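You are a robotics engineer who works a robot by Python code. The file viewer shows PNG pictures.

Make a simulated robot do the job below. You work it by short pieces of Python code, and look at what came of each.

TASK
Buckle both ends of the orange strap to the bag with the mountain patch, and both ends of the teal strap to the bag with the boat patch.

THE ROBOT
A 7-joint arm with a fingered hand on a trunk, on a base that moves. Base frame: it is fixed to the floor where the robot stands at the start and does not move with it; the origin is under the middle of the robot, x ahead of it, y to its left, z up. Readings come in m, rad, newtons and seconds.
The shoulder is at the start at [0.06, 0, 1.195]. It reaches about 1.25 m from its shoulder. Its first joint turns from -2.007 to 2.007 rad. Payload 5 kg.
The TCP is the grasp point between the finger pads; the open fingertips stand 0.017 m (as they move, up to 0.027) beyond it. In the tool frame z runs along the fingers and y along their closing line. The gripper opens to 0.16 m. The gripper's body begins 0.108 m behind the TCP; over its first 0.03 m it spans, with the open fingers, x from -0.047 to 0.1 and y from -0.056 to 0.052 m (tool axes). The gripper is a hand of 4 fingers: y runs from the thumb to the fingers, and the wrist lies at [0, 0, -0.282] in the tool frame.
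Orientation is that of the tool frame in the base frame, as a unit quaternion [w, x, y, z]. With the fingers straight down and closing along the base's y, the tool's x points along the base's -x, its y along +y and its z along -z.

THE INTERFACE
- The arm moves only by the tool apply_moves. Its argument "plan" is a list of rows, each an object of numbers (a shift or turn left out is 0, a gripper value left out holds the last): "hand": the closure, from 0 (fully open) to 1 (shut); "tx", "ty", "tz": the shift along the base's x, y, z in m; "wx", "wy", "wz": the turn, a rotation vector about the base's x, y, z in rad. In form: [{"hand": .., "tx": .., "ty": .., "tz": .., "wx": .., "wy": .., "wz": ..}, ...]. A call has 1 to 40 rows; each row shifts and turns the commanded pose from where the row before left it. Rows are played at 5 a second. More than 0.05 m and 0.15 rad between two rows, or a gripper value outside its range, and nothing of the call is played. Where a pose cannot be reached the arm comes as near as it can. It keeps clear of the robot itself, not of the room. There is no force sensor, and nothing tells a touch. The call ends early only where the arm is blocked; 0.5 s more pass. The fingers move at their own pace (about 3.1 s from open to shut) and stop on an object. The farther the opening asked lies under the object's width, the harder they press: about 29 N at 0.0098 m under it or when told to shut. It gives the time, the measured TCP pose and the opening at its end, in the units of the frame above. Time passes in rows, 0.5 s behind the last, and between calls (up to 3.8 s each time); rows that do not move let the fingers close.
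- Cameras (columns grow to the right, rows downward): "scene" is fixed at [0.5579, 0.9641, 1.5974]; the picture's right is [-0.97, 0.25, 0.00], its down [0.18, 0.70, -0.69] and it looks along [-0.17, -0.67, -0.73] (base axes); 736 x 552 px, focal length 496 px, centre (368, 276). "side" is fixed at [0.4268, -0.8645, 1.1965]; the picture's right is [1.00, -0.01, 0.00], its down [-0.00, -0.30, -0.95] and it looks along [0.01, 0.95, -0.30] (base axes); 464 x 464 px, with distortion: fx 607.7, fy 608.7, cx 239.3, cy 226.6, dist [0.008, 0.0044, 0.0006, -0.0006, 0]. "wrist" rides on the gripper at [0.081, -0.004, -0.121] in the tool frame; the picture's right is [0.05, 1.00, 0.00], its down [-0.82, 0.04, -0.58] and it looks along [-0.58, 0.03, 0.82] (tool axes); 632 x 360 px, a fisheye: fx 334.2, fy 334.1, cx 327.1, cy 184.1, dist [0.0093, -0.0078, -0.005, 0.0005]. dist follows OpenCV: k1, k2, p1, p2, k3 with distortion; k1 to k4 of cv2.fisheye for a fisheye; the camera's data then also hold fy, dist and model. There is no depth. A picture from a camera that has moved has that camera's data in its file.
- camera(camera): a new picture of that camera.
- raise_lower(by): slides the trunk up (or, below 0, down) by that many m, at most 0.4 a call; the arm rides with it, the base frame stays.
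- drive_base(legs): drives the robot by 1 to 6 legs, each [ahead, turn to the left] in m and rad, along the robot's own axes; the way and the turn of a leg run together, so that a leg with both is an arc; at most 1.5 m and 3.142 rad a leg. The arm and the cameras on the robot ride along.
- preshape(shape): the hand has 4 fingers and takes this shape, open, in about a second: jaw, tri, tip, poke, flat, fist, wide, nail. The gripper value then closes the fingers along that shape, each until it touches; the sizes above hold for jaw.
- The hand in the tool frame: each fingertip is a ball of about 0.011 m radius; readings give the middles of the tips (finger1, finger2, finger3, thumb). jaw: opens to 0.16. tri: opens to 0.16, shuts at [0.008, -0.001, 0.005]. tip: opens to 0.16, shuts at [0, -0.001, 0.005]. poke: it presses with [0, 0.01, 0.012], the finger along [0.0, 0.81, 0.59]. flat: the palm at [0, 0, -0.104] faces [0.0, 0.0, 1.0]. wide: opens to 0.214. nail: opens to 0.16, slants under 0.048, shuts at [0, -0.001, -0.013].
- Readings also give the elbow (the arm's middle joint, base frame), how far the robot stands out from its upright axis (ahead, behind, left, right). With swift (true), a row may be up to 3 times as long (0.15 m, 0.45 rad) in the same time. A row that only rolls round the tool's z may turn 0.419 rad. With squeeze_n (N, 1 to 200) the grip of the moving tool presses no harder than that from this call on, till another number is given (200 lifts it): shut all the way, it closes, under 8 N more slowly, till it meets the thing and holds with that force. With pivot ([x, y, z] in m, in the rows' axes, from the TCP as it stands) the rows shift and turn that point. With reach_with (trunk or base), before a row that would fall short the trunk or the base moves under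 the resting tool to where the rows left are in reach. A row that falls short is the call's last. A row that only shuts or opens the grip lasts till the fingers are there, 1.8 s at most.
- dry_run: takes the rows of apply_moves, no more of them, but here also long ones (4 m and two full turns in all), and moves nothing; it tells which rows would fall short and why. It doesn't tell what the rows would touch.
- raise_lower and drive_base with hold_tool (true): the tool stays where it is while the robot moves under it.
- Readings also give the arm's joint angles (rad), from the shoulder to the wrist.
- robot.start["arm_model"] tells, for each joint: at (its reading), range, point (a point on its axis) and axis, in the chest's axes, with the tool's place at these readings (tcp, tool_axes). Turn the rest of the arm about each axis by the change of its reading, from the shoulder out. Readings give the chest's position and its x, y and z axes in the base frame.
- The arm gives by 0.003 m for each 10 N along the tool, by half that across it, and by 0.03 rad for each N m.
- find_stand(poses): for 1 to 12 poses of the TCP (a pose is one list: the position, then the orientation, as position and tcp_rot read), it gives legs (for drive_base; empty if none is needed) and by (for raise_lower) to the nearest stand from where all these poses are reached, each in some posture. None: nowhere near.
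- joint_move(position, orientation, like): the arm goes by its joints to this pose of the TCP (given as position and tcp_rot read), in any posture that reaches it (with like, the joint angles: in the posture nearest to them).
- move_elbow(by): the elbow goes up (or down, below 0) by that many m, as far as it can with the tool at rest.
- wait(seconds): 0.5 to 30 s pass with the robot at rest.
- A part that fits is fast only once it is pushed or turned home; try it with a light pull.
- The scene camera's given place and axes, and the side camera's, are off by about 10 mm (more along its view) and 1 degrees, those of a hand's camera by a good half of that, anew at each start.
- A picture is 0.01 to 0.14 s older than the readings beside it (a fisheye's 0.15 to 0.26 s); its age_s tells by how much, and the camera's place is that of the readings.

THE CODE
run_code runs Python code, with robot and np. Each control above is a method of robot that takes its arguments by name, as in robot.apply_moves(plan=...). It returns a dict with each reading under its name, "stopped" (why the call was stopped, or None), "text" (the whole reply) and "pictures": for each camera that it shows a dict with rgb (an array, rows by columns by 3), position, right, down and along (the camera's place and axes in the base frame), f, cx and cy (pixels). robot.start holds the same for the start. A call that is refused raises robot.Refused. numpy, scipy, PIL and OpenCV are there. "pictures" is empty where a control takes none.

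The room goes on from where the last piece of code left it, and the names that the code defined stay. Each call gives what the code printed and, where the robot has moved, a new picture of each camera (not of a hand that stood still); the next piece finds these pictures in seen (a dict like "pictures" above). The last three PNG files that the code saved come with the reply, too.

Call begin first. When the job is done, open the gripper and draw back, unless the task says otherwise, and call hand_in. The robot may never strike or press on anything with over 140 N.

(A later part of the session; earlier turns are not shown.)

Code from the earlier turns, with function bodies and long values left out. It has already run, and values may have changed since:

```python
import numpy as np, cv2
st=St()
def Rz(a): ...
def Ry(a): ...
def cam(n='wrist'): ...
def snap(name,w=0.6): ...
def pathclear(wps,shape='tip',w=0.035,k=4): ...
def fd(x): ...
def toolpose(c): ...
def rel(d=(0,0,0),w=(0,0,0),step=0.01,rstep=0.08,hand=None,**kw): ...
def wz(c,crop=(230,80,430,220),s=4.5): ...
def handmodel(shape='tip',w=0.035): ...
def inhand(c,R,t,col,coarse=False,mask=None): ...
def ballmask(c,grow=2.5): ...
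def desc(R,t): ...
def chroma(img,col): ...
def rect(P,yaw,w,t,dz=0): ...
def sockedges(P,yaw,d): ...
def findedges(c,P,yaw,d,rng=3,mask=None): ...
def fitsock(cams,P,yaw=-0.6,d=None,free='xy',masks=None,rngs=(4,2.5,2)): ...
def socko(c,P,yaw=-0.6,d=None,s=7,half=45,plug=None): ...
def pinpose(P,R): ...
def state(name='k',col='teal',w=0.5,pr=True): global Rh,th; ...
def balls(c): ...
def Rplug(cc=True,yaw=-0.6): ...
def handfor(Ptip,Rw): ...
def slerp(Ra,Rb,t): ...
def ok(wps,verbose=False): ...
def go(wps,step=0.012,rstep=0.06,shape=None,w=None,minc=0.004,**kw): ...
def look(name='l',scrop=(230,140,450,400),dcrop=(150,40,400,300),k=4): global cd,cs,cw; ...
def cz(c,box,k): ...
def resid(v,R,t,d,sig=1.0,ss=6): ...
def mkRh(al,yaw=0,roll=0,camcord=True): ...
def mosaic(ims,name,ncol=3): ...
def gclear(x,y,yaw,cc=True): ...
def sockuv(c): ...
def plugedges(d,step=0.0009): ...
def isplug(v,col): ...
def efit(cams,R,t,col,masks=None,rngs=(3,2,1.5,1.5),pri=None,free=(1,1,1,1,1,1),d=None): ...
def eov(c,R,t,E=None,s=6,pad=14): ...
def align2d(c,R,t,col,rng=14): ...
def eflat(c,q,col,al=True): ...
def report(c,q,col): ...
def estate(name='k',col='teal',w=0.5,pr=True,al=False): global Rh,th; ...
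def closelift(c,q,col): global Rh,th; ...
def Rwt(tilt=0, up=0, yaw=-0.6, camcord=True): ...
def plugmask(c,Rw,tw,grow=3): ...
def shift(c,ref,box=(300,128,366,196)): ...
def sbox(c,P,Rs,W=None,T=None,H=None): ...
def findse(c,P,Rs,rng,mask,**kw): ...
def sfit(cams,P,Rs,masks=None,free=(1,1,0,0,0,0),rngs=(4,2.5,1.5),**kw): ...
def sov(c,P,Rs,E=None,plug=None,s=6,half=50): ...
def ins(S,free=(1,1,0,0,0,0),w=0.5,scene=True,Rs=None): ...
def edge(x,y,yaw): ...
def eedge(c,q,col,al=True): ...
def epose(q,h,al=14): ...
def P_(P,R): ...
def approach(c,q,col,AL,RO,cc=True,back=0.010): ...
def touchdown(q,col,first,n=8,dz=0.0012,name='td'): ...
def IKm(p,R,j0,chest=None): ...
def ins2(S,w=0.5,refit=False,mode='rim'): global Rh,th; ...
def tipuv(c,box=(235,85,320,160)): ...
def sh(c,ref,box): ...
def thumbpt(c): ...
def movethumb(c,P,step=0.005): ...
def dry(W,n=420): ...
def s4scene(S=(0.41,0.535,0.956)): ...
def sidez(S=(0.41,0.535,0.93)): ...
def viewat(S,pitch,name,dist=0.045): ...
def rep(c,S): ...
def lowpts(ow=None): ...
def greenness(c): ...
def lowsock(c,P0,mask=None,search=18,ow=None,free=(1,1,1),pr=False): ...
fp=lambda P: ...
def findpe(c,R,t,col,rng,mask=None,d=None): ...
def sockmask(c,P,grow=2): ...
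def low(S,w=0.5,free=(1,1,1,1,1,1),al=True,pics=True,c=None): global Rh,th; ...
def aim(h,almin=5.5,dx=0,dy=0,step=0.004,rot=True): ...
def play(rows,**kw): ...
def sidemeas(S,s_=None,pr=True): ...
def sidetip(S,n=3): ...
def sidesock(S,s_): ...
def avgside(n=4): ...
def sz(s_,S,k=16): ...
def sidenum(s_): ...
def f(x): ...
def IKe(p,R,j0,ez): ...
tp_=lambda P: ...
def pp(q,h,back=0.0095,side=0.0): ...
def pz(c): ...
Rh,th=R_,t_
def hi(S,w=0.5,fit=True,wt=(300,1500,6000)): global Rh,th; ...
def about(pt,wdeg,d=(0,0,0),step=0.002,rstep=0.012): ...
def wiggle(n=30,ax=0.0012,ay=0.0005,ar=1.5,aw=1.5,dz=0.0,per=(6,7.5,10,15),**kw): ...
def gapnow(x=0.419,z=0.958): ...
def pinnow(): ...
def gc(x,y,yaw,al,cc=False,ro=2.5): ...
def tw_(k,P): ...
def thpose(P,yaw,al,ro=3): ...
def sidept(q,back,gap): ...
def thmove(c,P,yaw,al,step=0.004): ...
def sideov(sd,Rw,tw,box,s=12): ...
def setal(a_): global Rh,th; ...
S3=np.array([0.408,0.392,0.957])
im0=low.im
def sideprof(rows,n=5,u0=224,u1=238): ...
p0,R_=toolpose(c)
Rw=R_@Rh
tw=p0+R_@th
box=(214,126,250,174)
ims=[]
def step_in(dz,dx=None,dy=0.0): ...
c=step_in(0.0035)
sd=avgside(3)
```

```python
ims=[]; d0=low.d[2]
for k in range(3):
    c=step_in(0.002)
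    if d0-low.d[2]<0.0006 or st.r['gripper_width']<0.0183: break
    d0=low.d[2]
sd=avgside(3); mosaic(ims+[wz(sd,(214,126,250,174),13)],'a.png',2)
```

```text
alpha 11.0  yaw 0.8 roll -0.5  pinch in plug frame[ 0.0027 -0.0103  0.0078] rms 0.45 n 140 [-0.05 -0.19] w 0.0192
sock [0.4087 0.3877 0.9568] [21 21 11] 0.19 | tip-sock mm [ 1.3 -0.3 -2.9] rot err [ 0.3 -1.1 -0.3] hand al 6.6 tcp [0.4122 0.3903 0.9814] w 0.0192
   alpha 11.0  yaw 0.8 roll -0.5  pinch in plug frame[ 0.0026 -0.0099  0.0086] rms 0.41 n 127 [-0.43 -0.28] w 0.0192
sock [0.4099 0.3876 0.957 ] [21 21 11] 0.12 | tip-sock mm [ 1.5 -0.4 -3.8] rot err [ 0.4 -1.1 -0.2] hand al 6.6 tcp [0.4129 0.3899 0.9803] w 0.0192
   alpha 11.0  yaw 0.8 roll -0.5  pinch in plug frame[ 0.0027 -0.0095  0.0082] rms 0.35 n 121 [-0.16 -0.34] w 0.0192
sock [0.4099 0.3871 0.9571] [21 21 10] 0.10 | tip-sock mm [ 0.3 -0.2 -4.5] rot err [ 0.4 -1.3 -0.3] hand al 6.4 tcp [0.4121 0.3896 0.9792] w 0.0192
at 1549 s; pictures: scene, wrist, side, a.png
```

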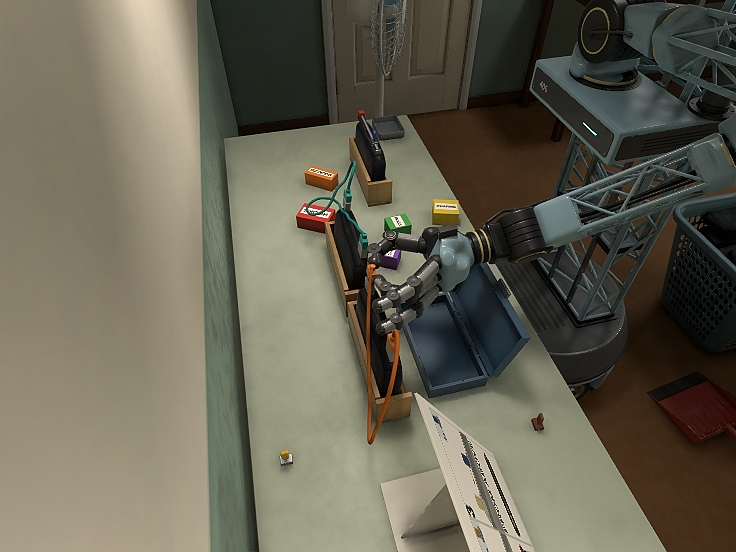

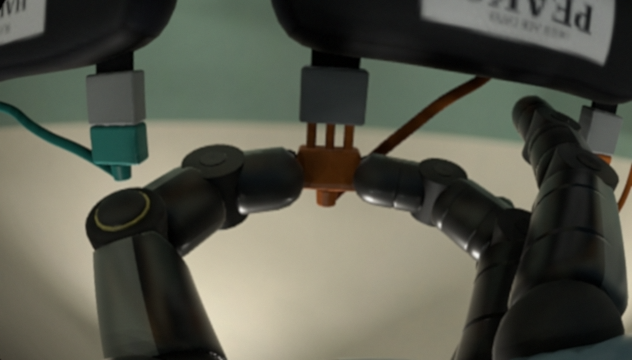

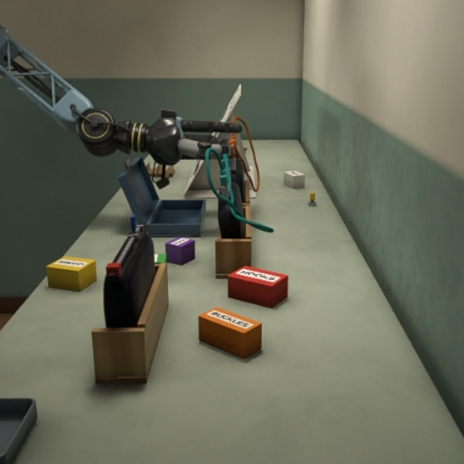

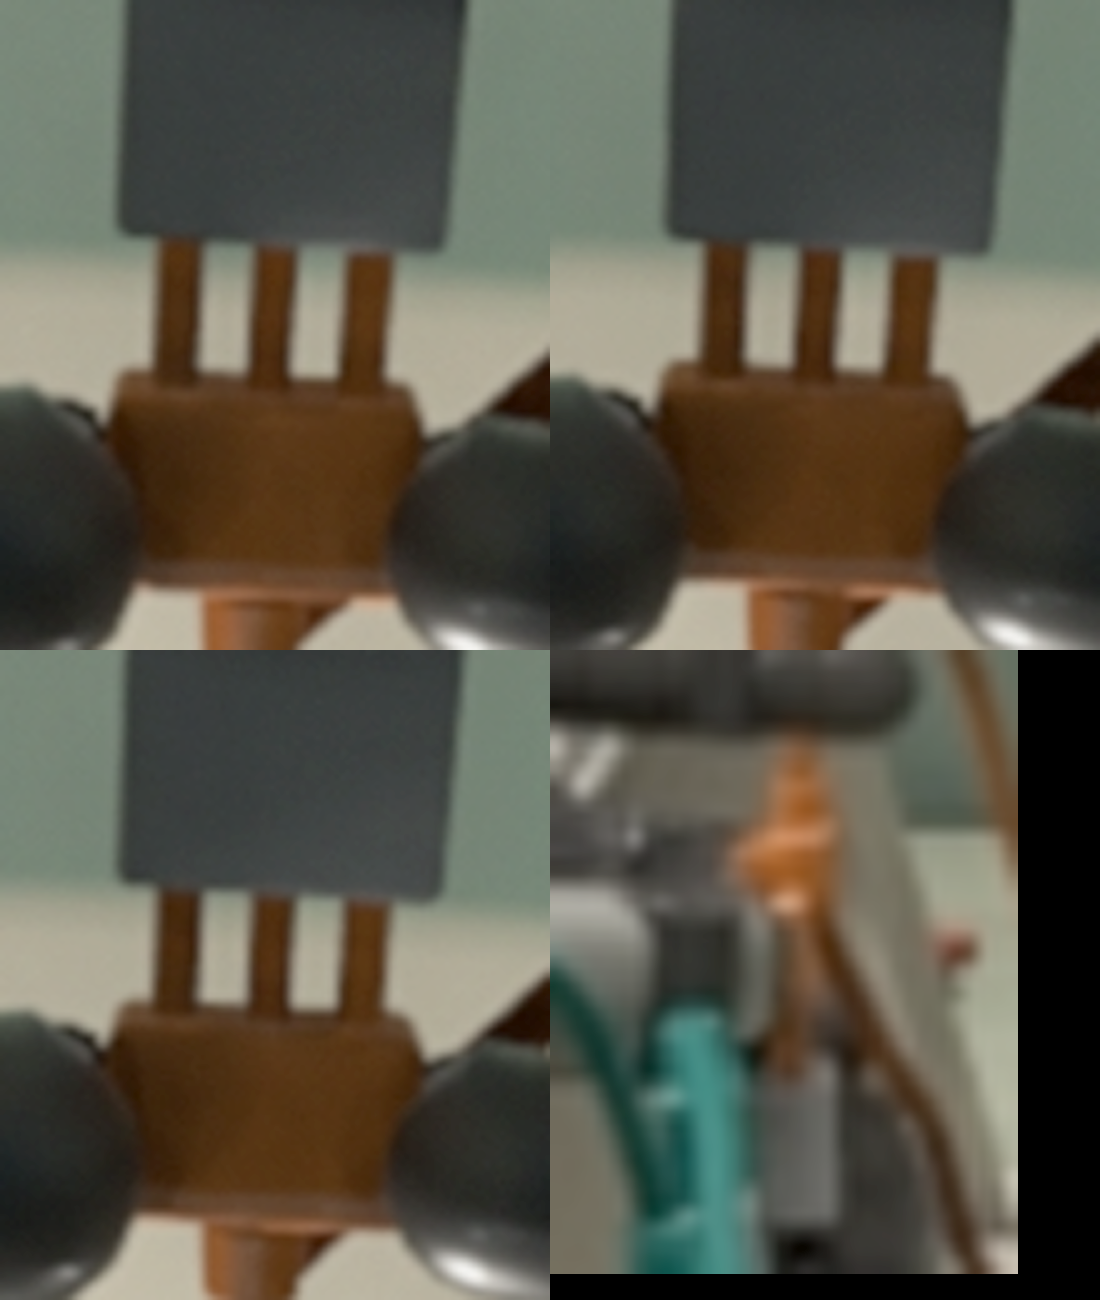

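```python
ims=[]
about(low.P+[0,0,-0.002],(0,1.5,0),step=0.002,rstep=0.014); RS=Rz(-0.6)@Ry(-2)
c=low(low.P,free=(1,1,1,0,0,0),al=False); ims.append(low.raw)
wiggle(n=30,ax=0.0006,ay=0.0004,ar=1.2,aw=1.0,dz=-0.002)
c=low(low.P,free=(1,1,1,0,0,0),al=False); ims.append(low.raw)
sd=avgside(3); mosaic(ims+[wz(sd,(214,126,250,174),13)],'a.png',3)
```

```text
alpha 11.0  yaw 0.8 roll -0.5  pinch in plug frame[ 0.0026 -0.0093  0.0087] rms 0.38 n 126 [ 0.02 -0.28] w 0.0192
sock [0.4102 0.3871 0.957 ] [21 21  8] 0.12 | tip-sock mm [ 0.5 -0.3 -4.3] rot err [ 0.4 -1.3 -0.1] hand al 7.7 tcp [0.4126 0.3895 0.9791] w 0.0192
   alpha 11.0  yaw 0.8 roll -0.5  pinch in plug frame[ 0.0027 -0.0092  0.0108] rms 0.59 n 72 [-0.03 -0.39] w 0.017
sock [0.4112 0.3888 0.9566] [21 21  9] 0.14 | tip-sock mm [ 1.8 -0.2 -8.3] rot err [ 0.4 -1.  -0.3] hand al 8.0 tcp [0.4131 0.3914 0.9745] w 0.017
at 1557 s; pictures: scene, wrist, side, a.png
```

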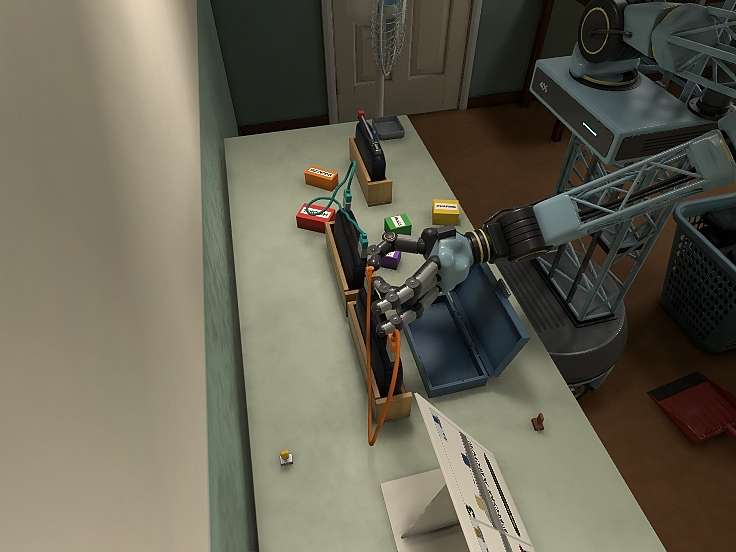

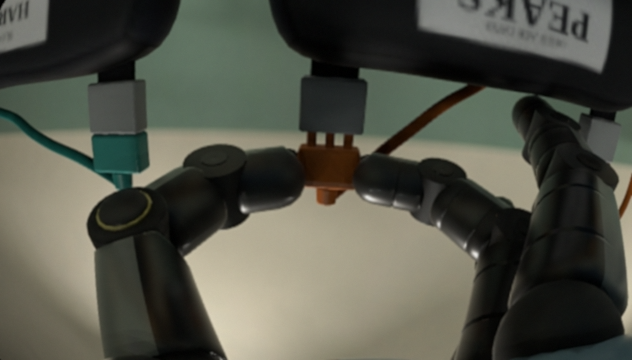

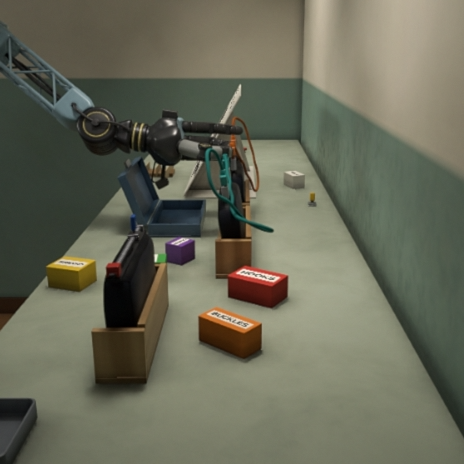

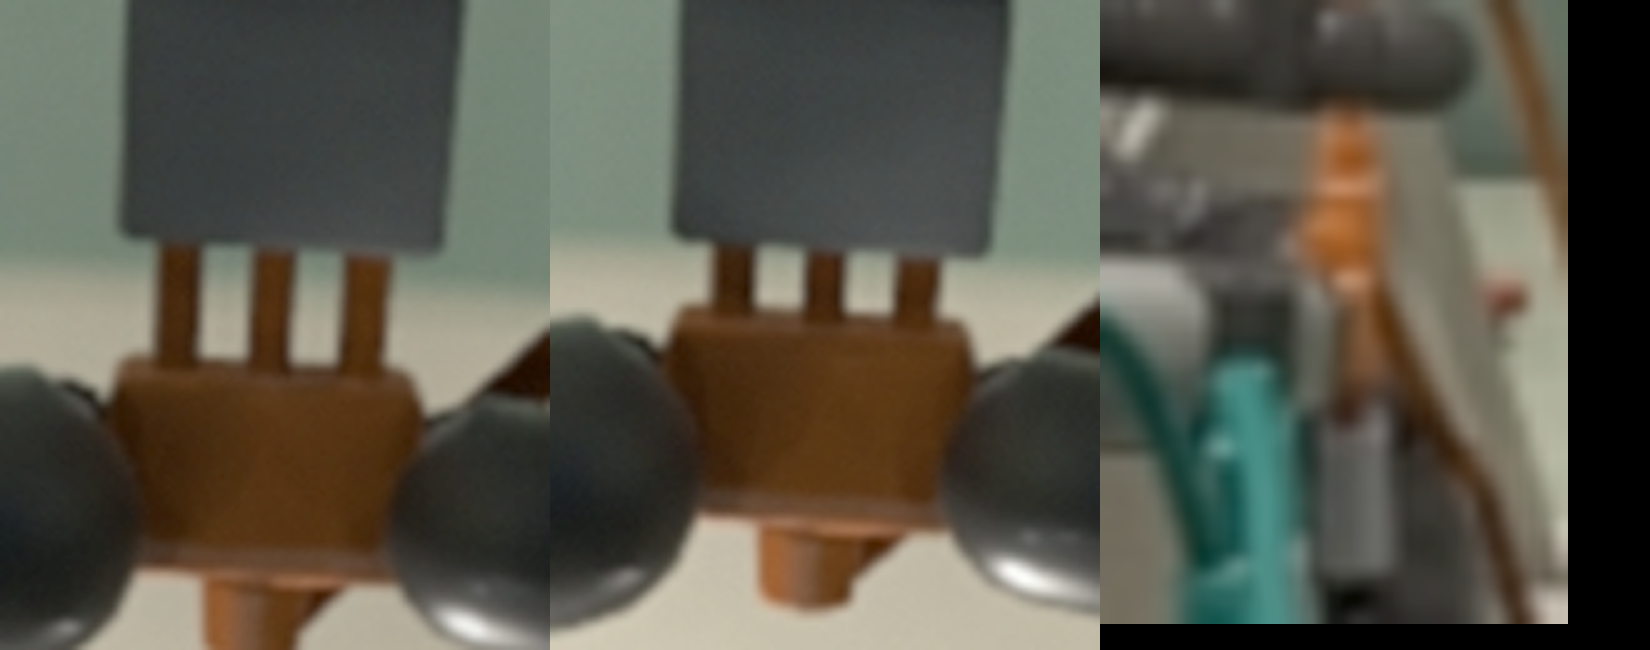

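```python
play([dict(hand=0.83)]); print(st.r['gripper_width'],st.r['fingertips'])
c=low(low.P,free=(1,1,1,0,0,0),al=True); sd=sideprof([141,142,143,144,146,148,150,152,154,160,163,166],n=4,u0=226,u1=240)
mosaic([low.raw,low.im,wz(sd,(214,126,250,174),13)],'a.png',3)
```

```text
0.0271 [[0.0304, 0.1249, -0.0151], [0.0, 0.025, -0.0112], [-0.0294, 0.1253, -0.0155], [-0.0007, -0.0273, -0.0143]]
   alpha 11.0  yaw 0.8 roll -0.5  pinch in plug frame[-0.0002 -0.0087  0.0123] rms 0.88 n 71 [ 0.26 -0.28] w 0.0276
sock [0.4119 0.3903 0.9565] [21 21  9] 0.12 | tip-sock mm [ 2.7  1.1 -8. ] rot err [ 0.3 -1.  -0.3] hand al 8.0 tcp [0.4132 0.3913 0.9741] w 0.0276
     226 227 228 229 230 231 232 233 234 235 236 237 238 239   |  grey
141    5   6   8  16  34  56  73  79  72  54  31  16  11  10  |   51  53  60  64  67  62  65  69  68  69  74  81  86  85
142    4   5   8  19  42  69  87  91  81  58  33  16  11  10  |   67  59  59  64  72  83  94  99  87  72  74  79  85  86
143    3   4   9  22  48  77  96 100  87  62  34  15  11  10  |   69  60  62  70  79  94  95  97  88  73  75  79  85  86
144    3   5   9  23  49  78  95  99  87  64  34  17  11  10  |   50  60  79  73  71  87  87  86  83  70  76  82  85  85
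146    6   6   9  22  42  65  82  88  85  67  42  21  12  10  |   59  69  93  86  78  90  91  92  97  84  69  89  94  88
148    4   5   6  10  18  32  49  65  74  66  46  27  16  11  |   56  54  55  73  95  76  75  76  79  71  43  71 101  97
150    1   1   1   2   4  12  28  50  66  66  50  33  21  13  |   29  25  29  58  81  77  55  63  76  72  38  46  86 105
152   -7  -4   0   1   3  11  28  51  66  64  49  35  25  18  |   24  22  29  51  66  62  46  64  74  77  50  28  48  86
154  -38 -22  -8   0   2   9  25  41  48  42  31  22  21  19  |   80  44  32  53  63  54  45  56  60  69  76  56  27  45
160  -66 -55 -34 -15  -3   1   2   3   3   2   2   3   4   7  |   90  79  65  41  29  49  59  59  67  76  67  39  37  50
163  -66 -59 -42 -23  -8  -1   1   1   1   1   1   2   3   4  |   94  84  67  45  28  45  56  58  68  76  70  43  37  36
166  -65 -61 -44 -23  -8  -1   1   1   1   1   1   1   2   3  |   94  86  70  52  26  40  60  61  70  79  74  41  30  30
at 1558 s; pictures: scene, wrist, side, a.png
```

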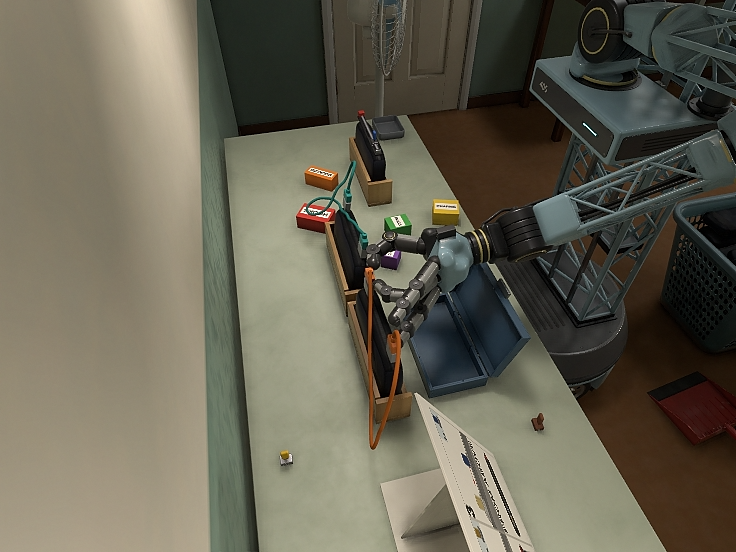

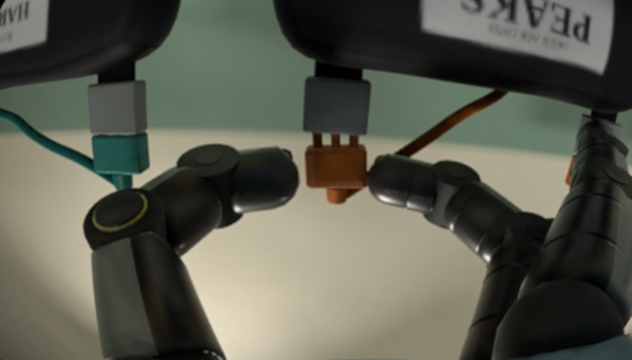

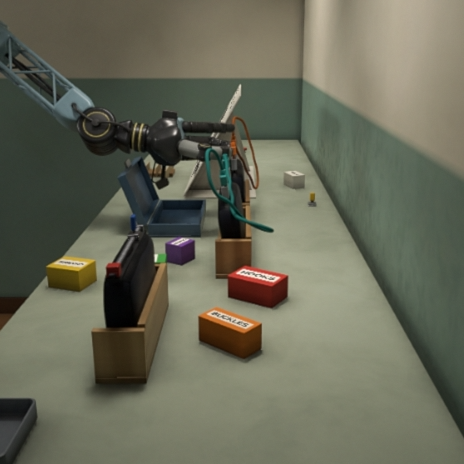

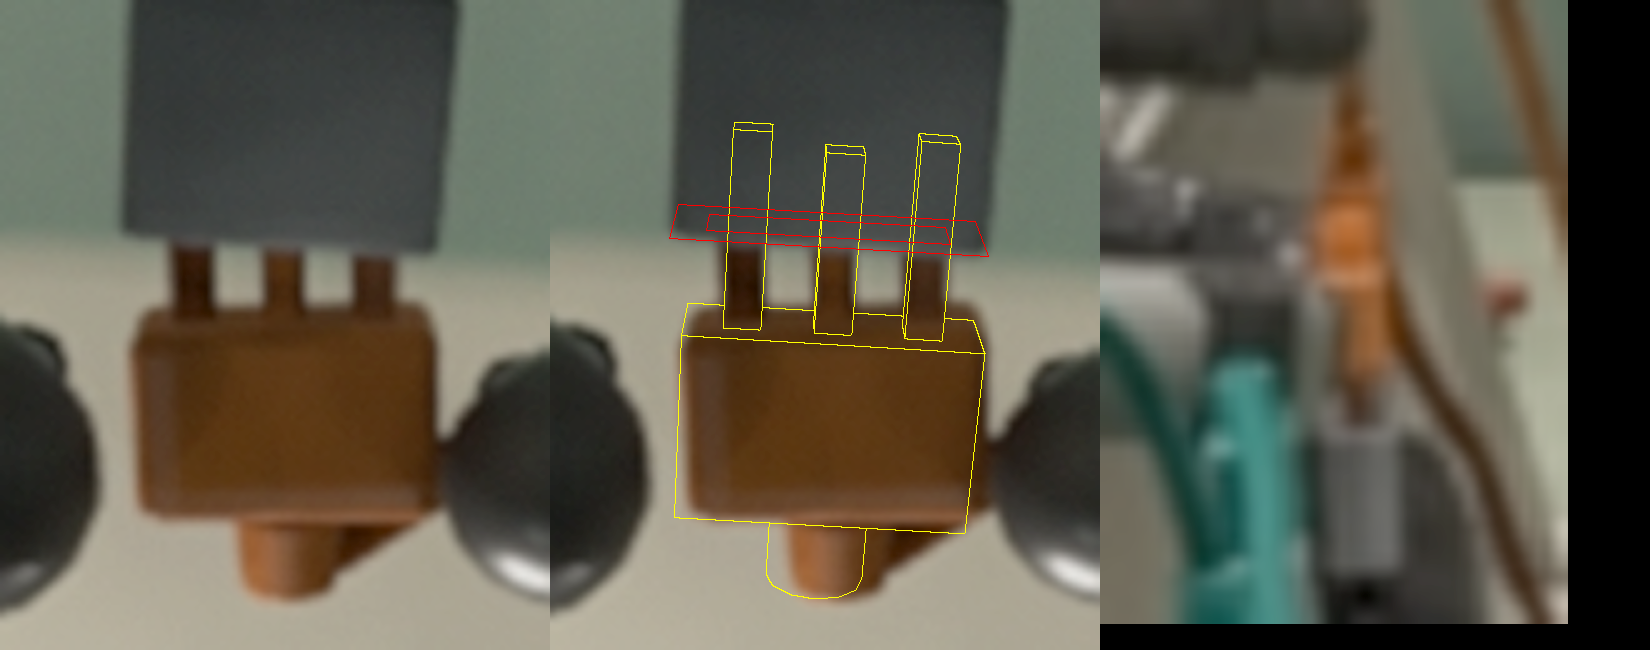

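```python
play([dict(hand=0.79)])
about(pinnow(),(4,0,4.5),d=(0.0,0.0008,0.004),step=0.003,rstep=0.03)
rel((0.0105,0,0),step=0.003)
c=snap('i',0.5); low.c=c; p0,R_=toolpose(c); print(st.r['position'],st.r['gripper_width'],'pinch',pinnow(),[ (np.array(st.r['position'])+R_@t).round(4) for t in c['tips']])
sd=avgside(3); sc=cam('scene')
mosaic([wz(c,(255,65,415,225),4),wz(sd,(214,126,250,174),13),wz(sc,(345,235,425,365),5)],'a.png',3)
```

```text
[0.4236, 0.3911, 0.9771] 0.0324 pinch [0.4117 0.39   0.9773] [array([0.3972, 0.5162, 0.9568]), array([0.4101, 0.4172, 0.9805]), array([0.4054, 0.5134, 1.016 ]), array([0.4116, 0.3609, 0.9772])]
at 1562 s; pictures: scene, wrist, side, a.png
```

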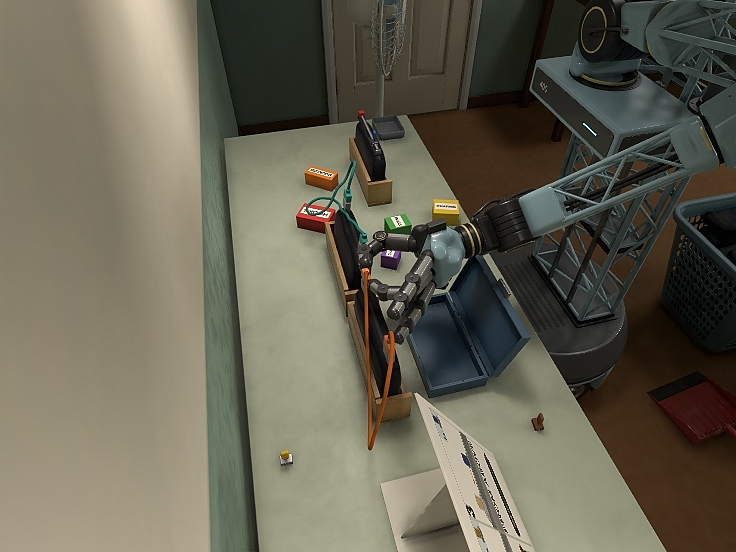

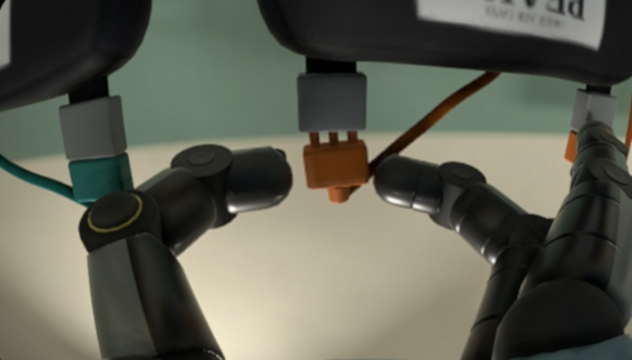

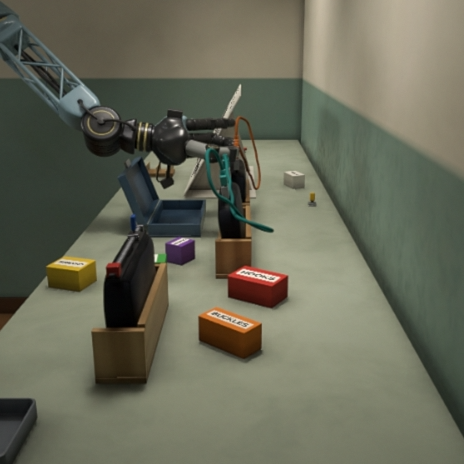

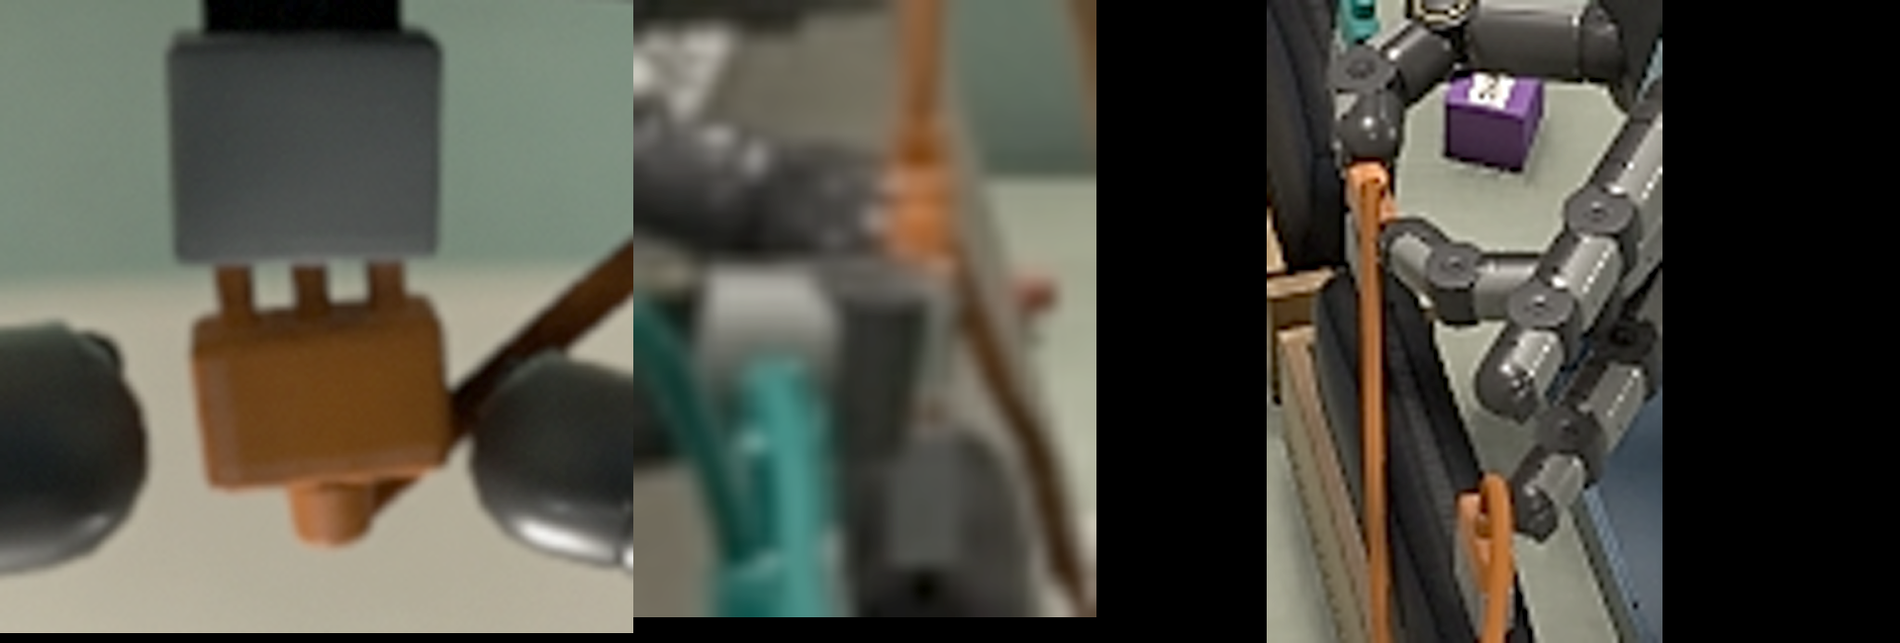

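```python
rel((0.0045,0.0004,-0.0012),step=0.002)
c=snap('i',0.5); im0=wz(c,(255,65,415,225),4)
play([dict(hand=1.0)],squeeze_n=6); print(st.r['gripper_width'])
play([dict(hand=1.0),{},{}],squeeze_n=12); print(st.r['gripper_width'])
play([dict(hand=1.0),{},{}],squeeze_n=27); print(st.r['gripper_width'],st.r['position'],st.r['fingertips'])
c=snap('i',0.5); low.c=c; sd=avgside(3); sc=cam('scene')
mosaic([im0,wz(c,(255,65,415,225),4),wz(sd,(214,126,250,174),13),wz(sc,(345,235,425,365),5)],'a.png',2)
```

```text
0.0226
0.0215
0.0203 [0.4286, 0.3923, 0.9767] [[0.0297, 0.0949, 0.0045], [-0.0004, 0.0204, -0.0118], [-0.0301, 0.096, 0.0035], [0.0002, -0.0246, -0.0155]]
at 1568 s; pictures: scene, wrist, side, a.png
```

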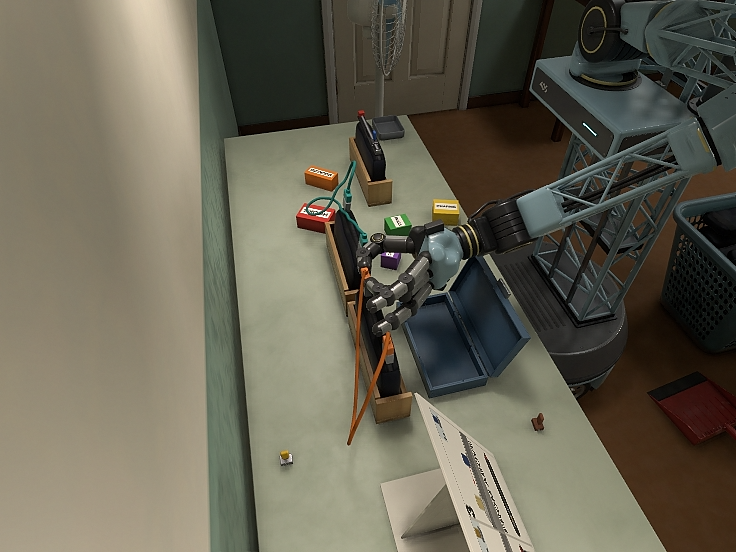

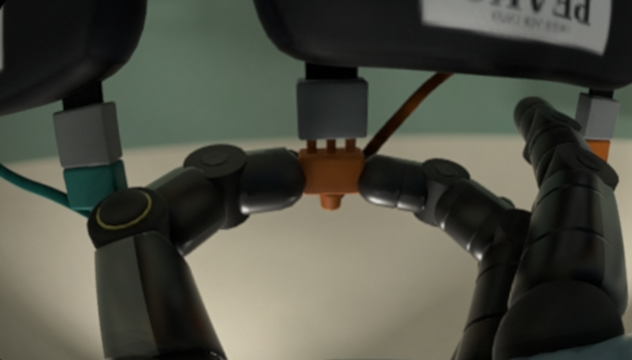

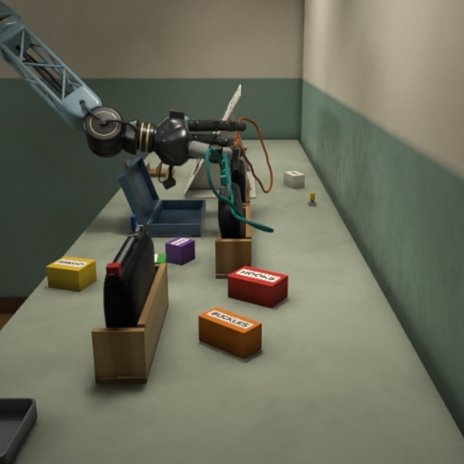

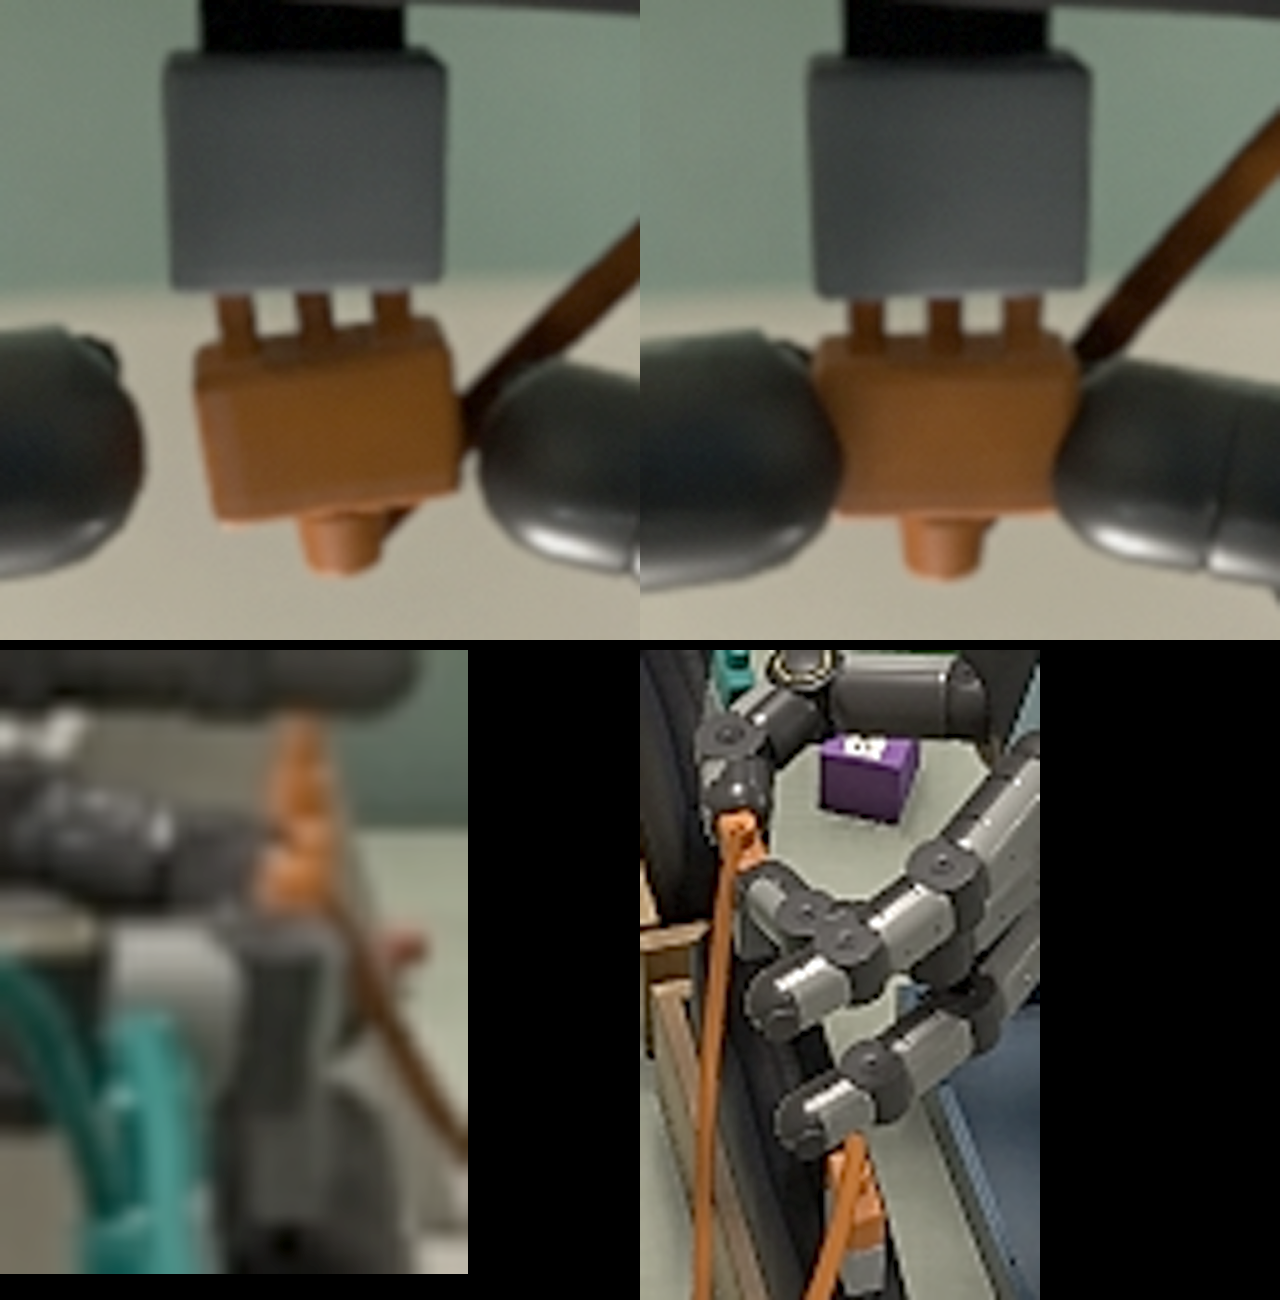

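```python
ims=[]
for k in range(6):
    rel((0,0,-0.002),step=0.002); c=snap('i',0.5); ims.append(wz(c,(270,70,390,220),4)); print(st.r['position'],st.r['gripper_width'])
    if st.r['gripper_width']<0.0175 or st.r['position'][2]<0.9675: break
mosaic(ims,'a.png',3)
```

```text
[0.4286, 0.3924, 0.9764] 0.0202
[0.4281, 0.3931, 0.9753] 0.0202
[0.4272, 0.3922, 0.9746] 0.0202
[0.4281, 0.3917, 0.9726] 0.0202
[0.4276, 0.3912, 0.9723] 0.0202
[0.4287, 0.3919, 0.9681] 0.0202
at 1575 s; pictures: scene, wrist, side, a.png
```

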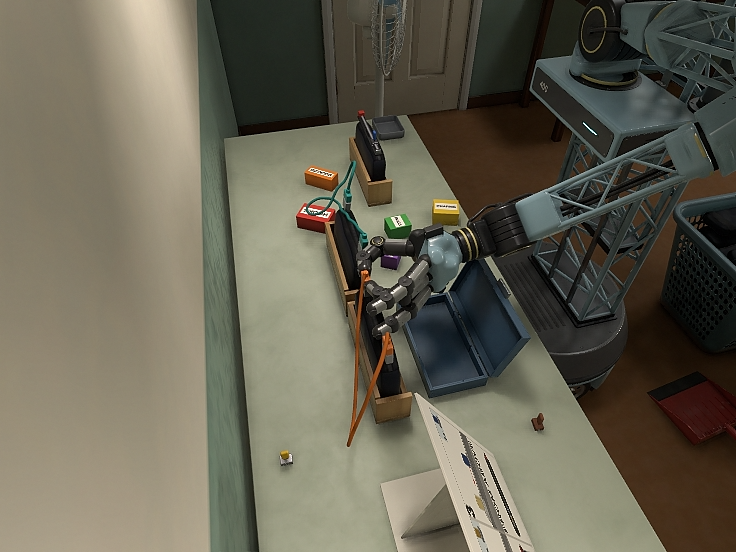

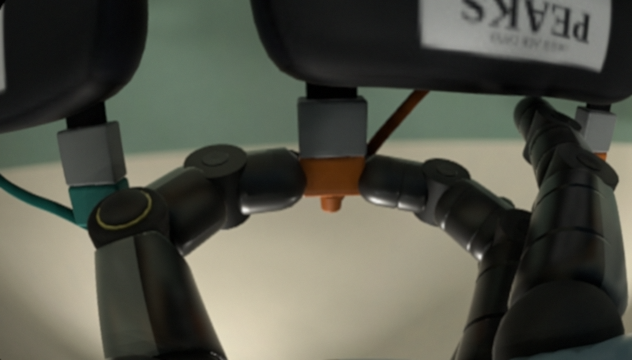

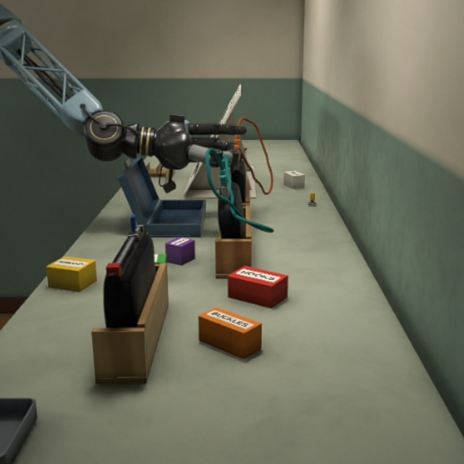

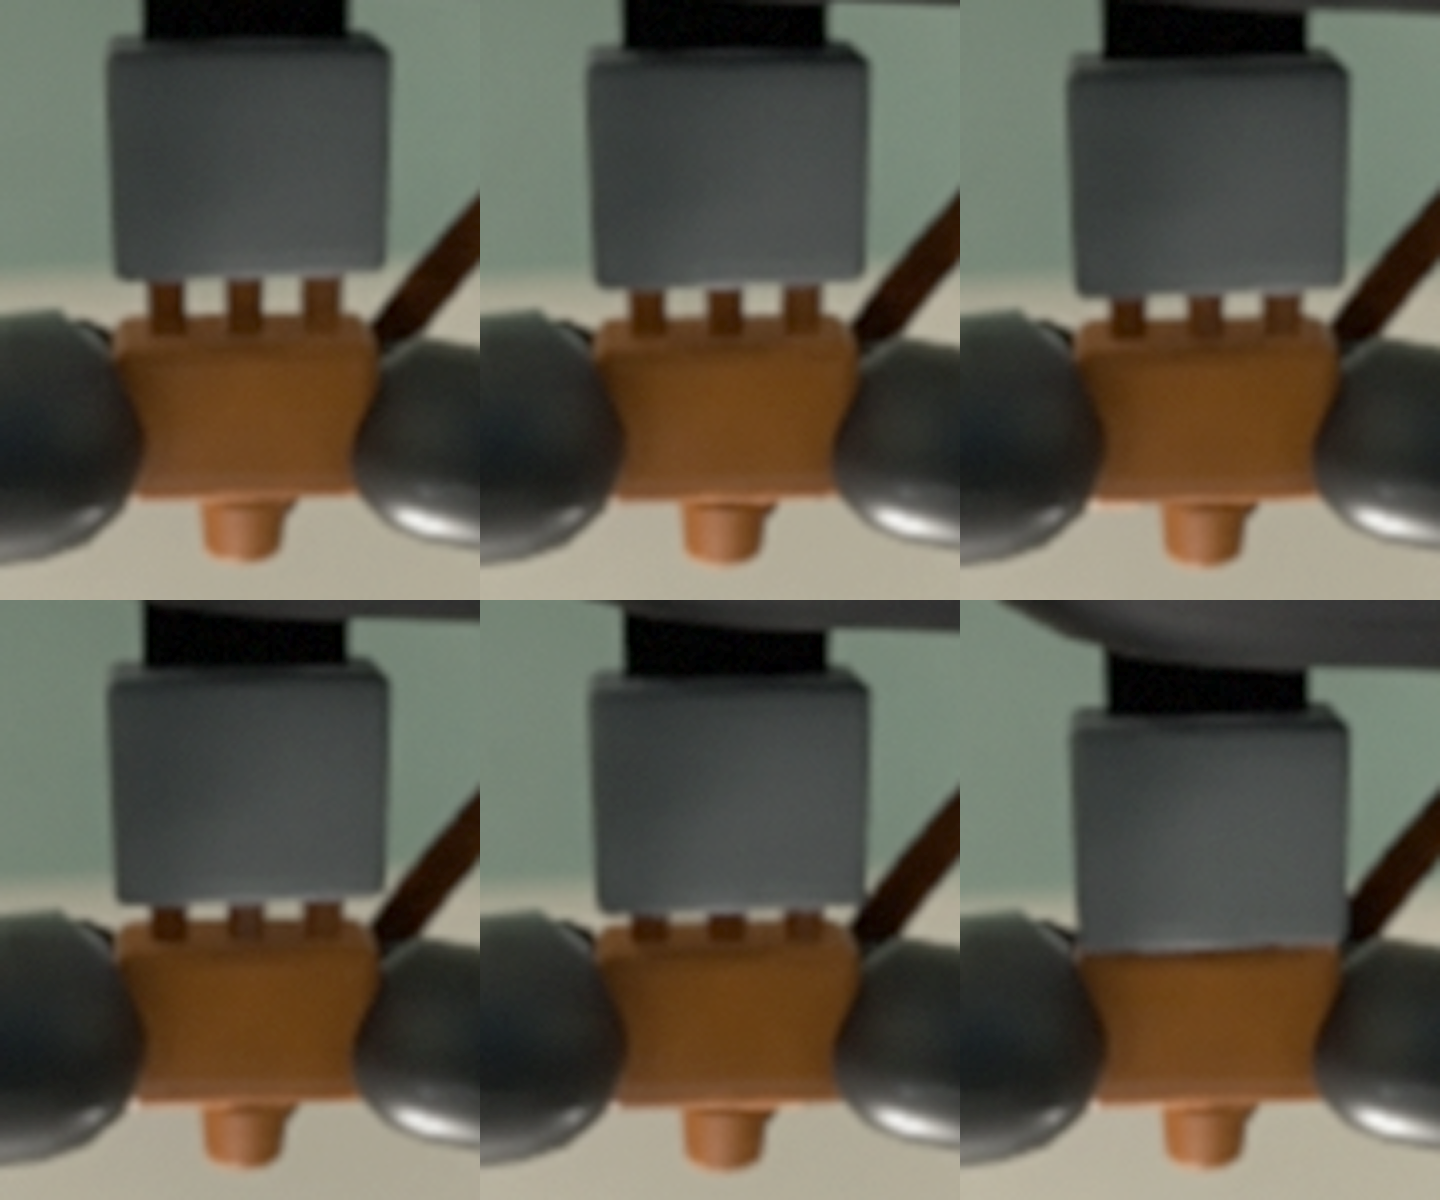

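```python
ims=[]
for dz in (-0.0015,-0.0015,0.0075,0.010):
    rel((0,0,dz),step=0.003); c=snap('i',0.5); ims.append(wz(c,(270,70,390,220),4)); print(st.r['position'],st.r['gripper_width'])
mosaic(ims,'a.png',4)
```

```text
[0.4274, 0.3912, 0.9691] 0.0202
[0.4275, 0.3911, 0.9689] 0.0202
[0.4293, 0.3929, 0.9694] 0.0202
[0.4268, 0.3937, 0.9785] 0.0202
at 1581 s; pictures: scene, wrist, side, a.png
```

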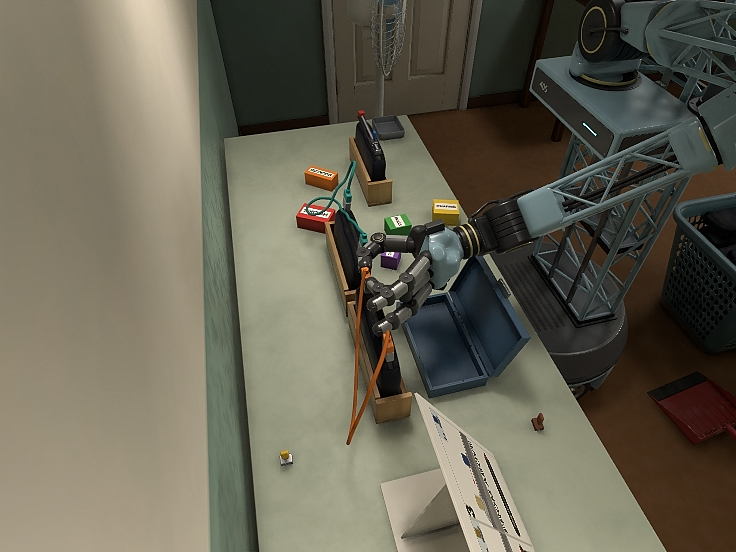

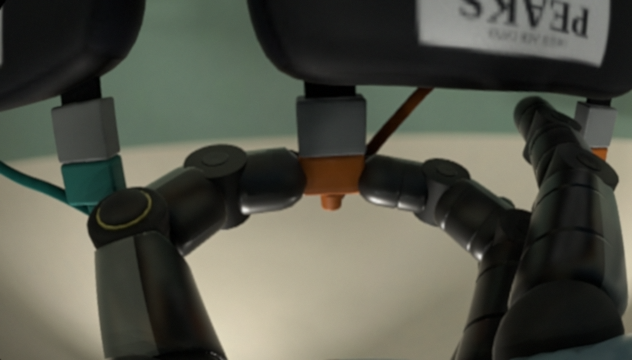

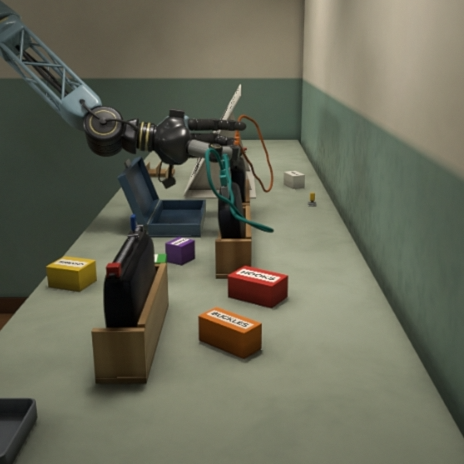

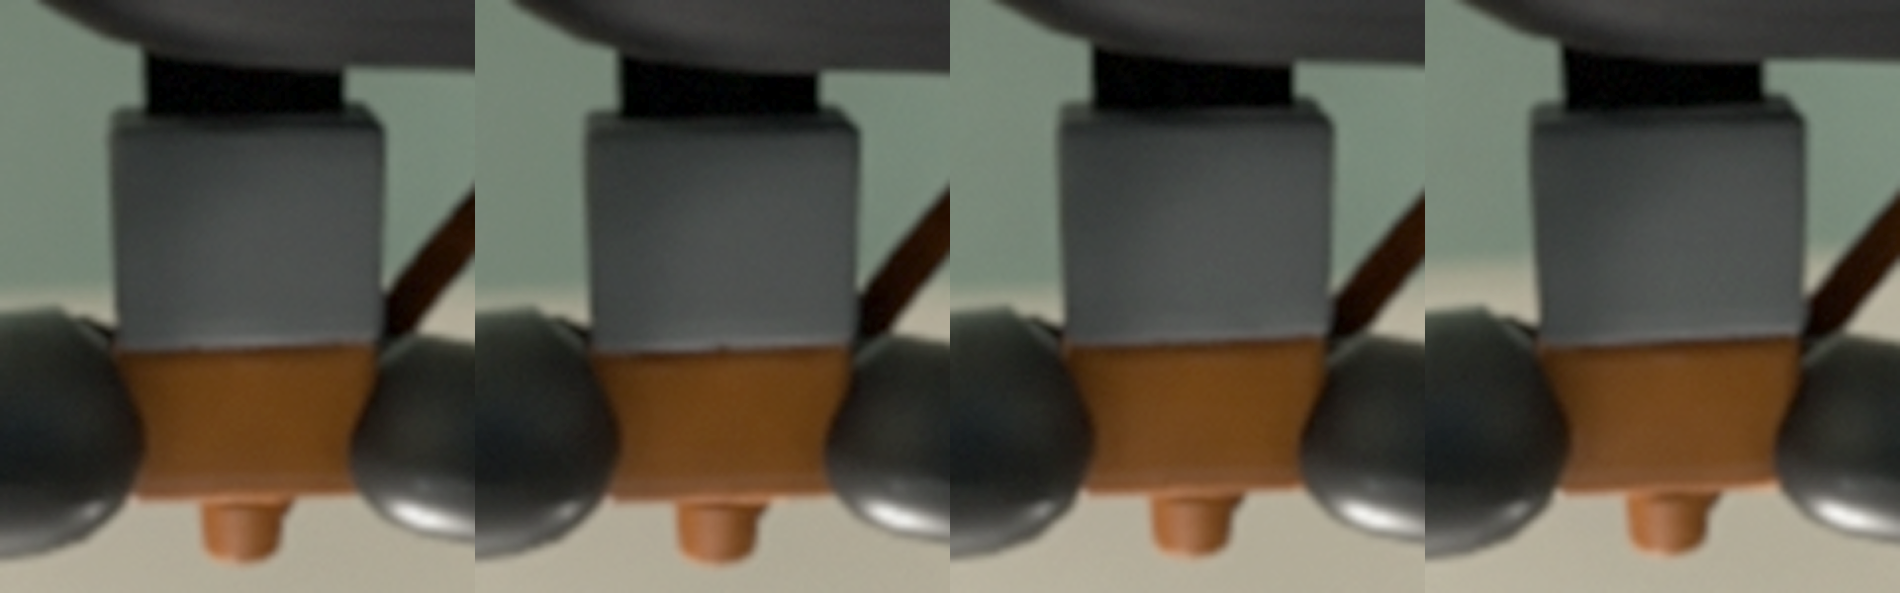

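```python
rel((0,0,-0.0095),step=0.003); print(st.r['position'])
play([dict(hand=0.79)]); print(st.r['gripper_width'],st.r['fingertips'])
W=[(st.p+[-0.04,0.0,0.012],st.R.copy())]; pathclear(W,'nail',0.034,k=6)
rel((-0.04,0,0.012),step=0.006)
c=snap('i',1.5); print(st.r['position'],st.r['joint angles'])
sc=cam('scene'); mosaic([cv2.rotate(wz(c,(0,0,632,260),2),cv2.ROTATE_180),wz(sc,(270,150,450,480),3)],'a.png',2)
```

```text
[0.4281, 0.3934, 0.9692]
0.0345 [[0.0308, 0.1247, -0.0147], [0.0008, 0.0275, -0.0116], [-0.0304, 0.124, -0.0153], [0.0006, -0.0288, -0.0138]]
 leg 0 O1 -0.004(sparetip), S4 -0.001(sparetip), S2 0.005(thumb), S3 0.007(thumbtip), bagM 0.009(sparetip), lid 0.023(wrist)
[0.3886, 0.3934, 0.9819] [-1.585, 1.253, -0.944, 2.11, 0.789, -0.707, -0.913]
at 1586 s; pictures: scene, wrist, side, a.png
```

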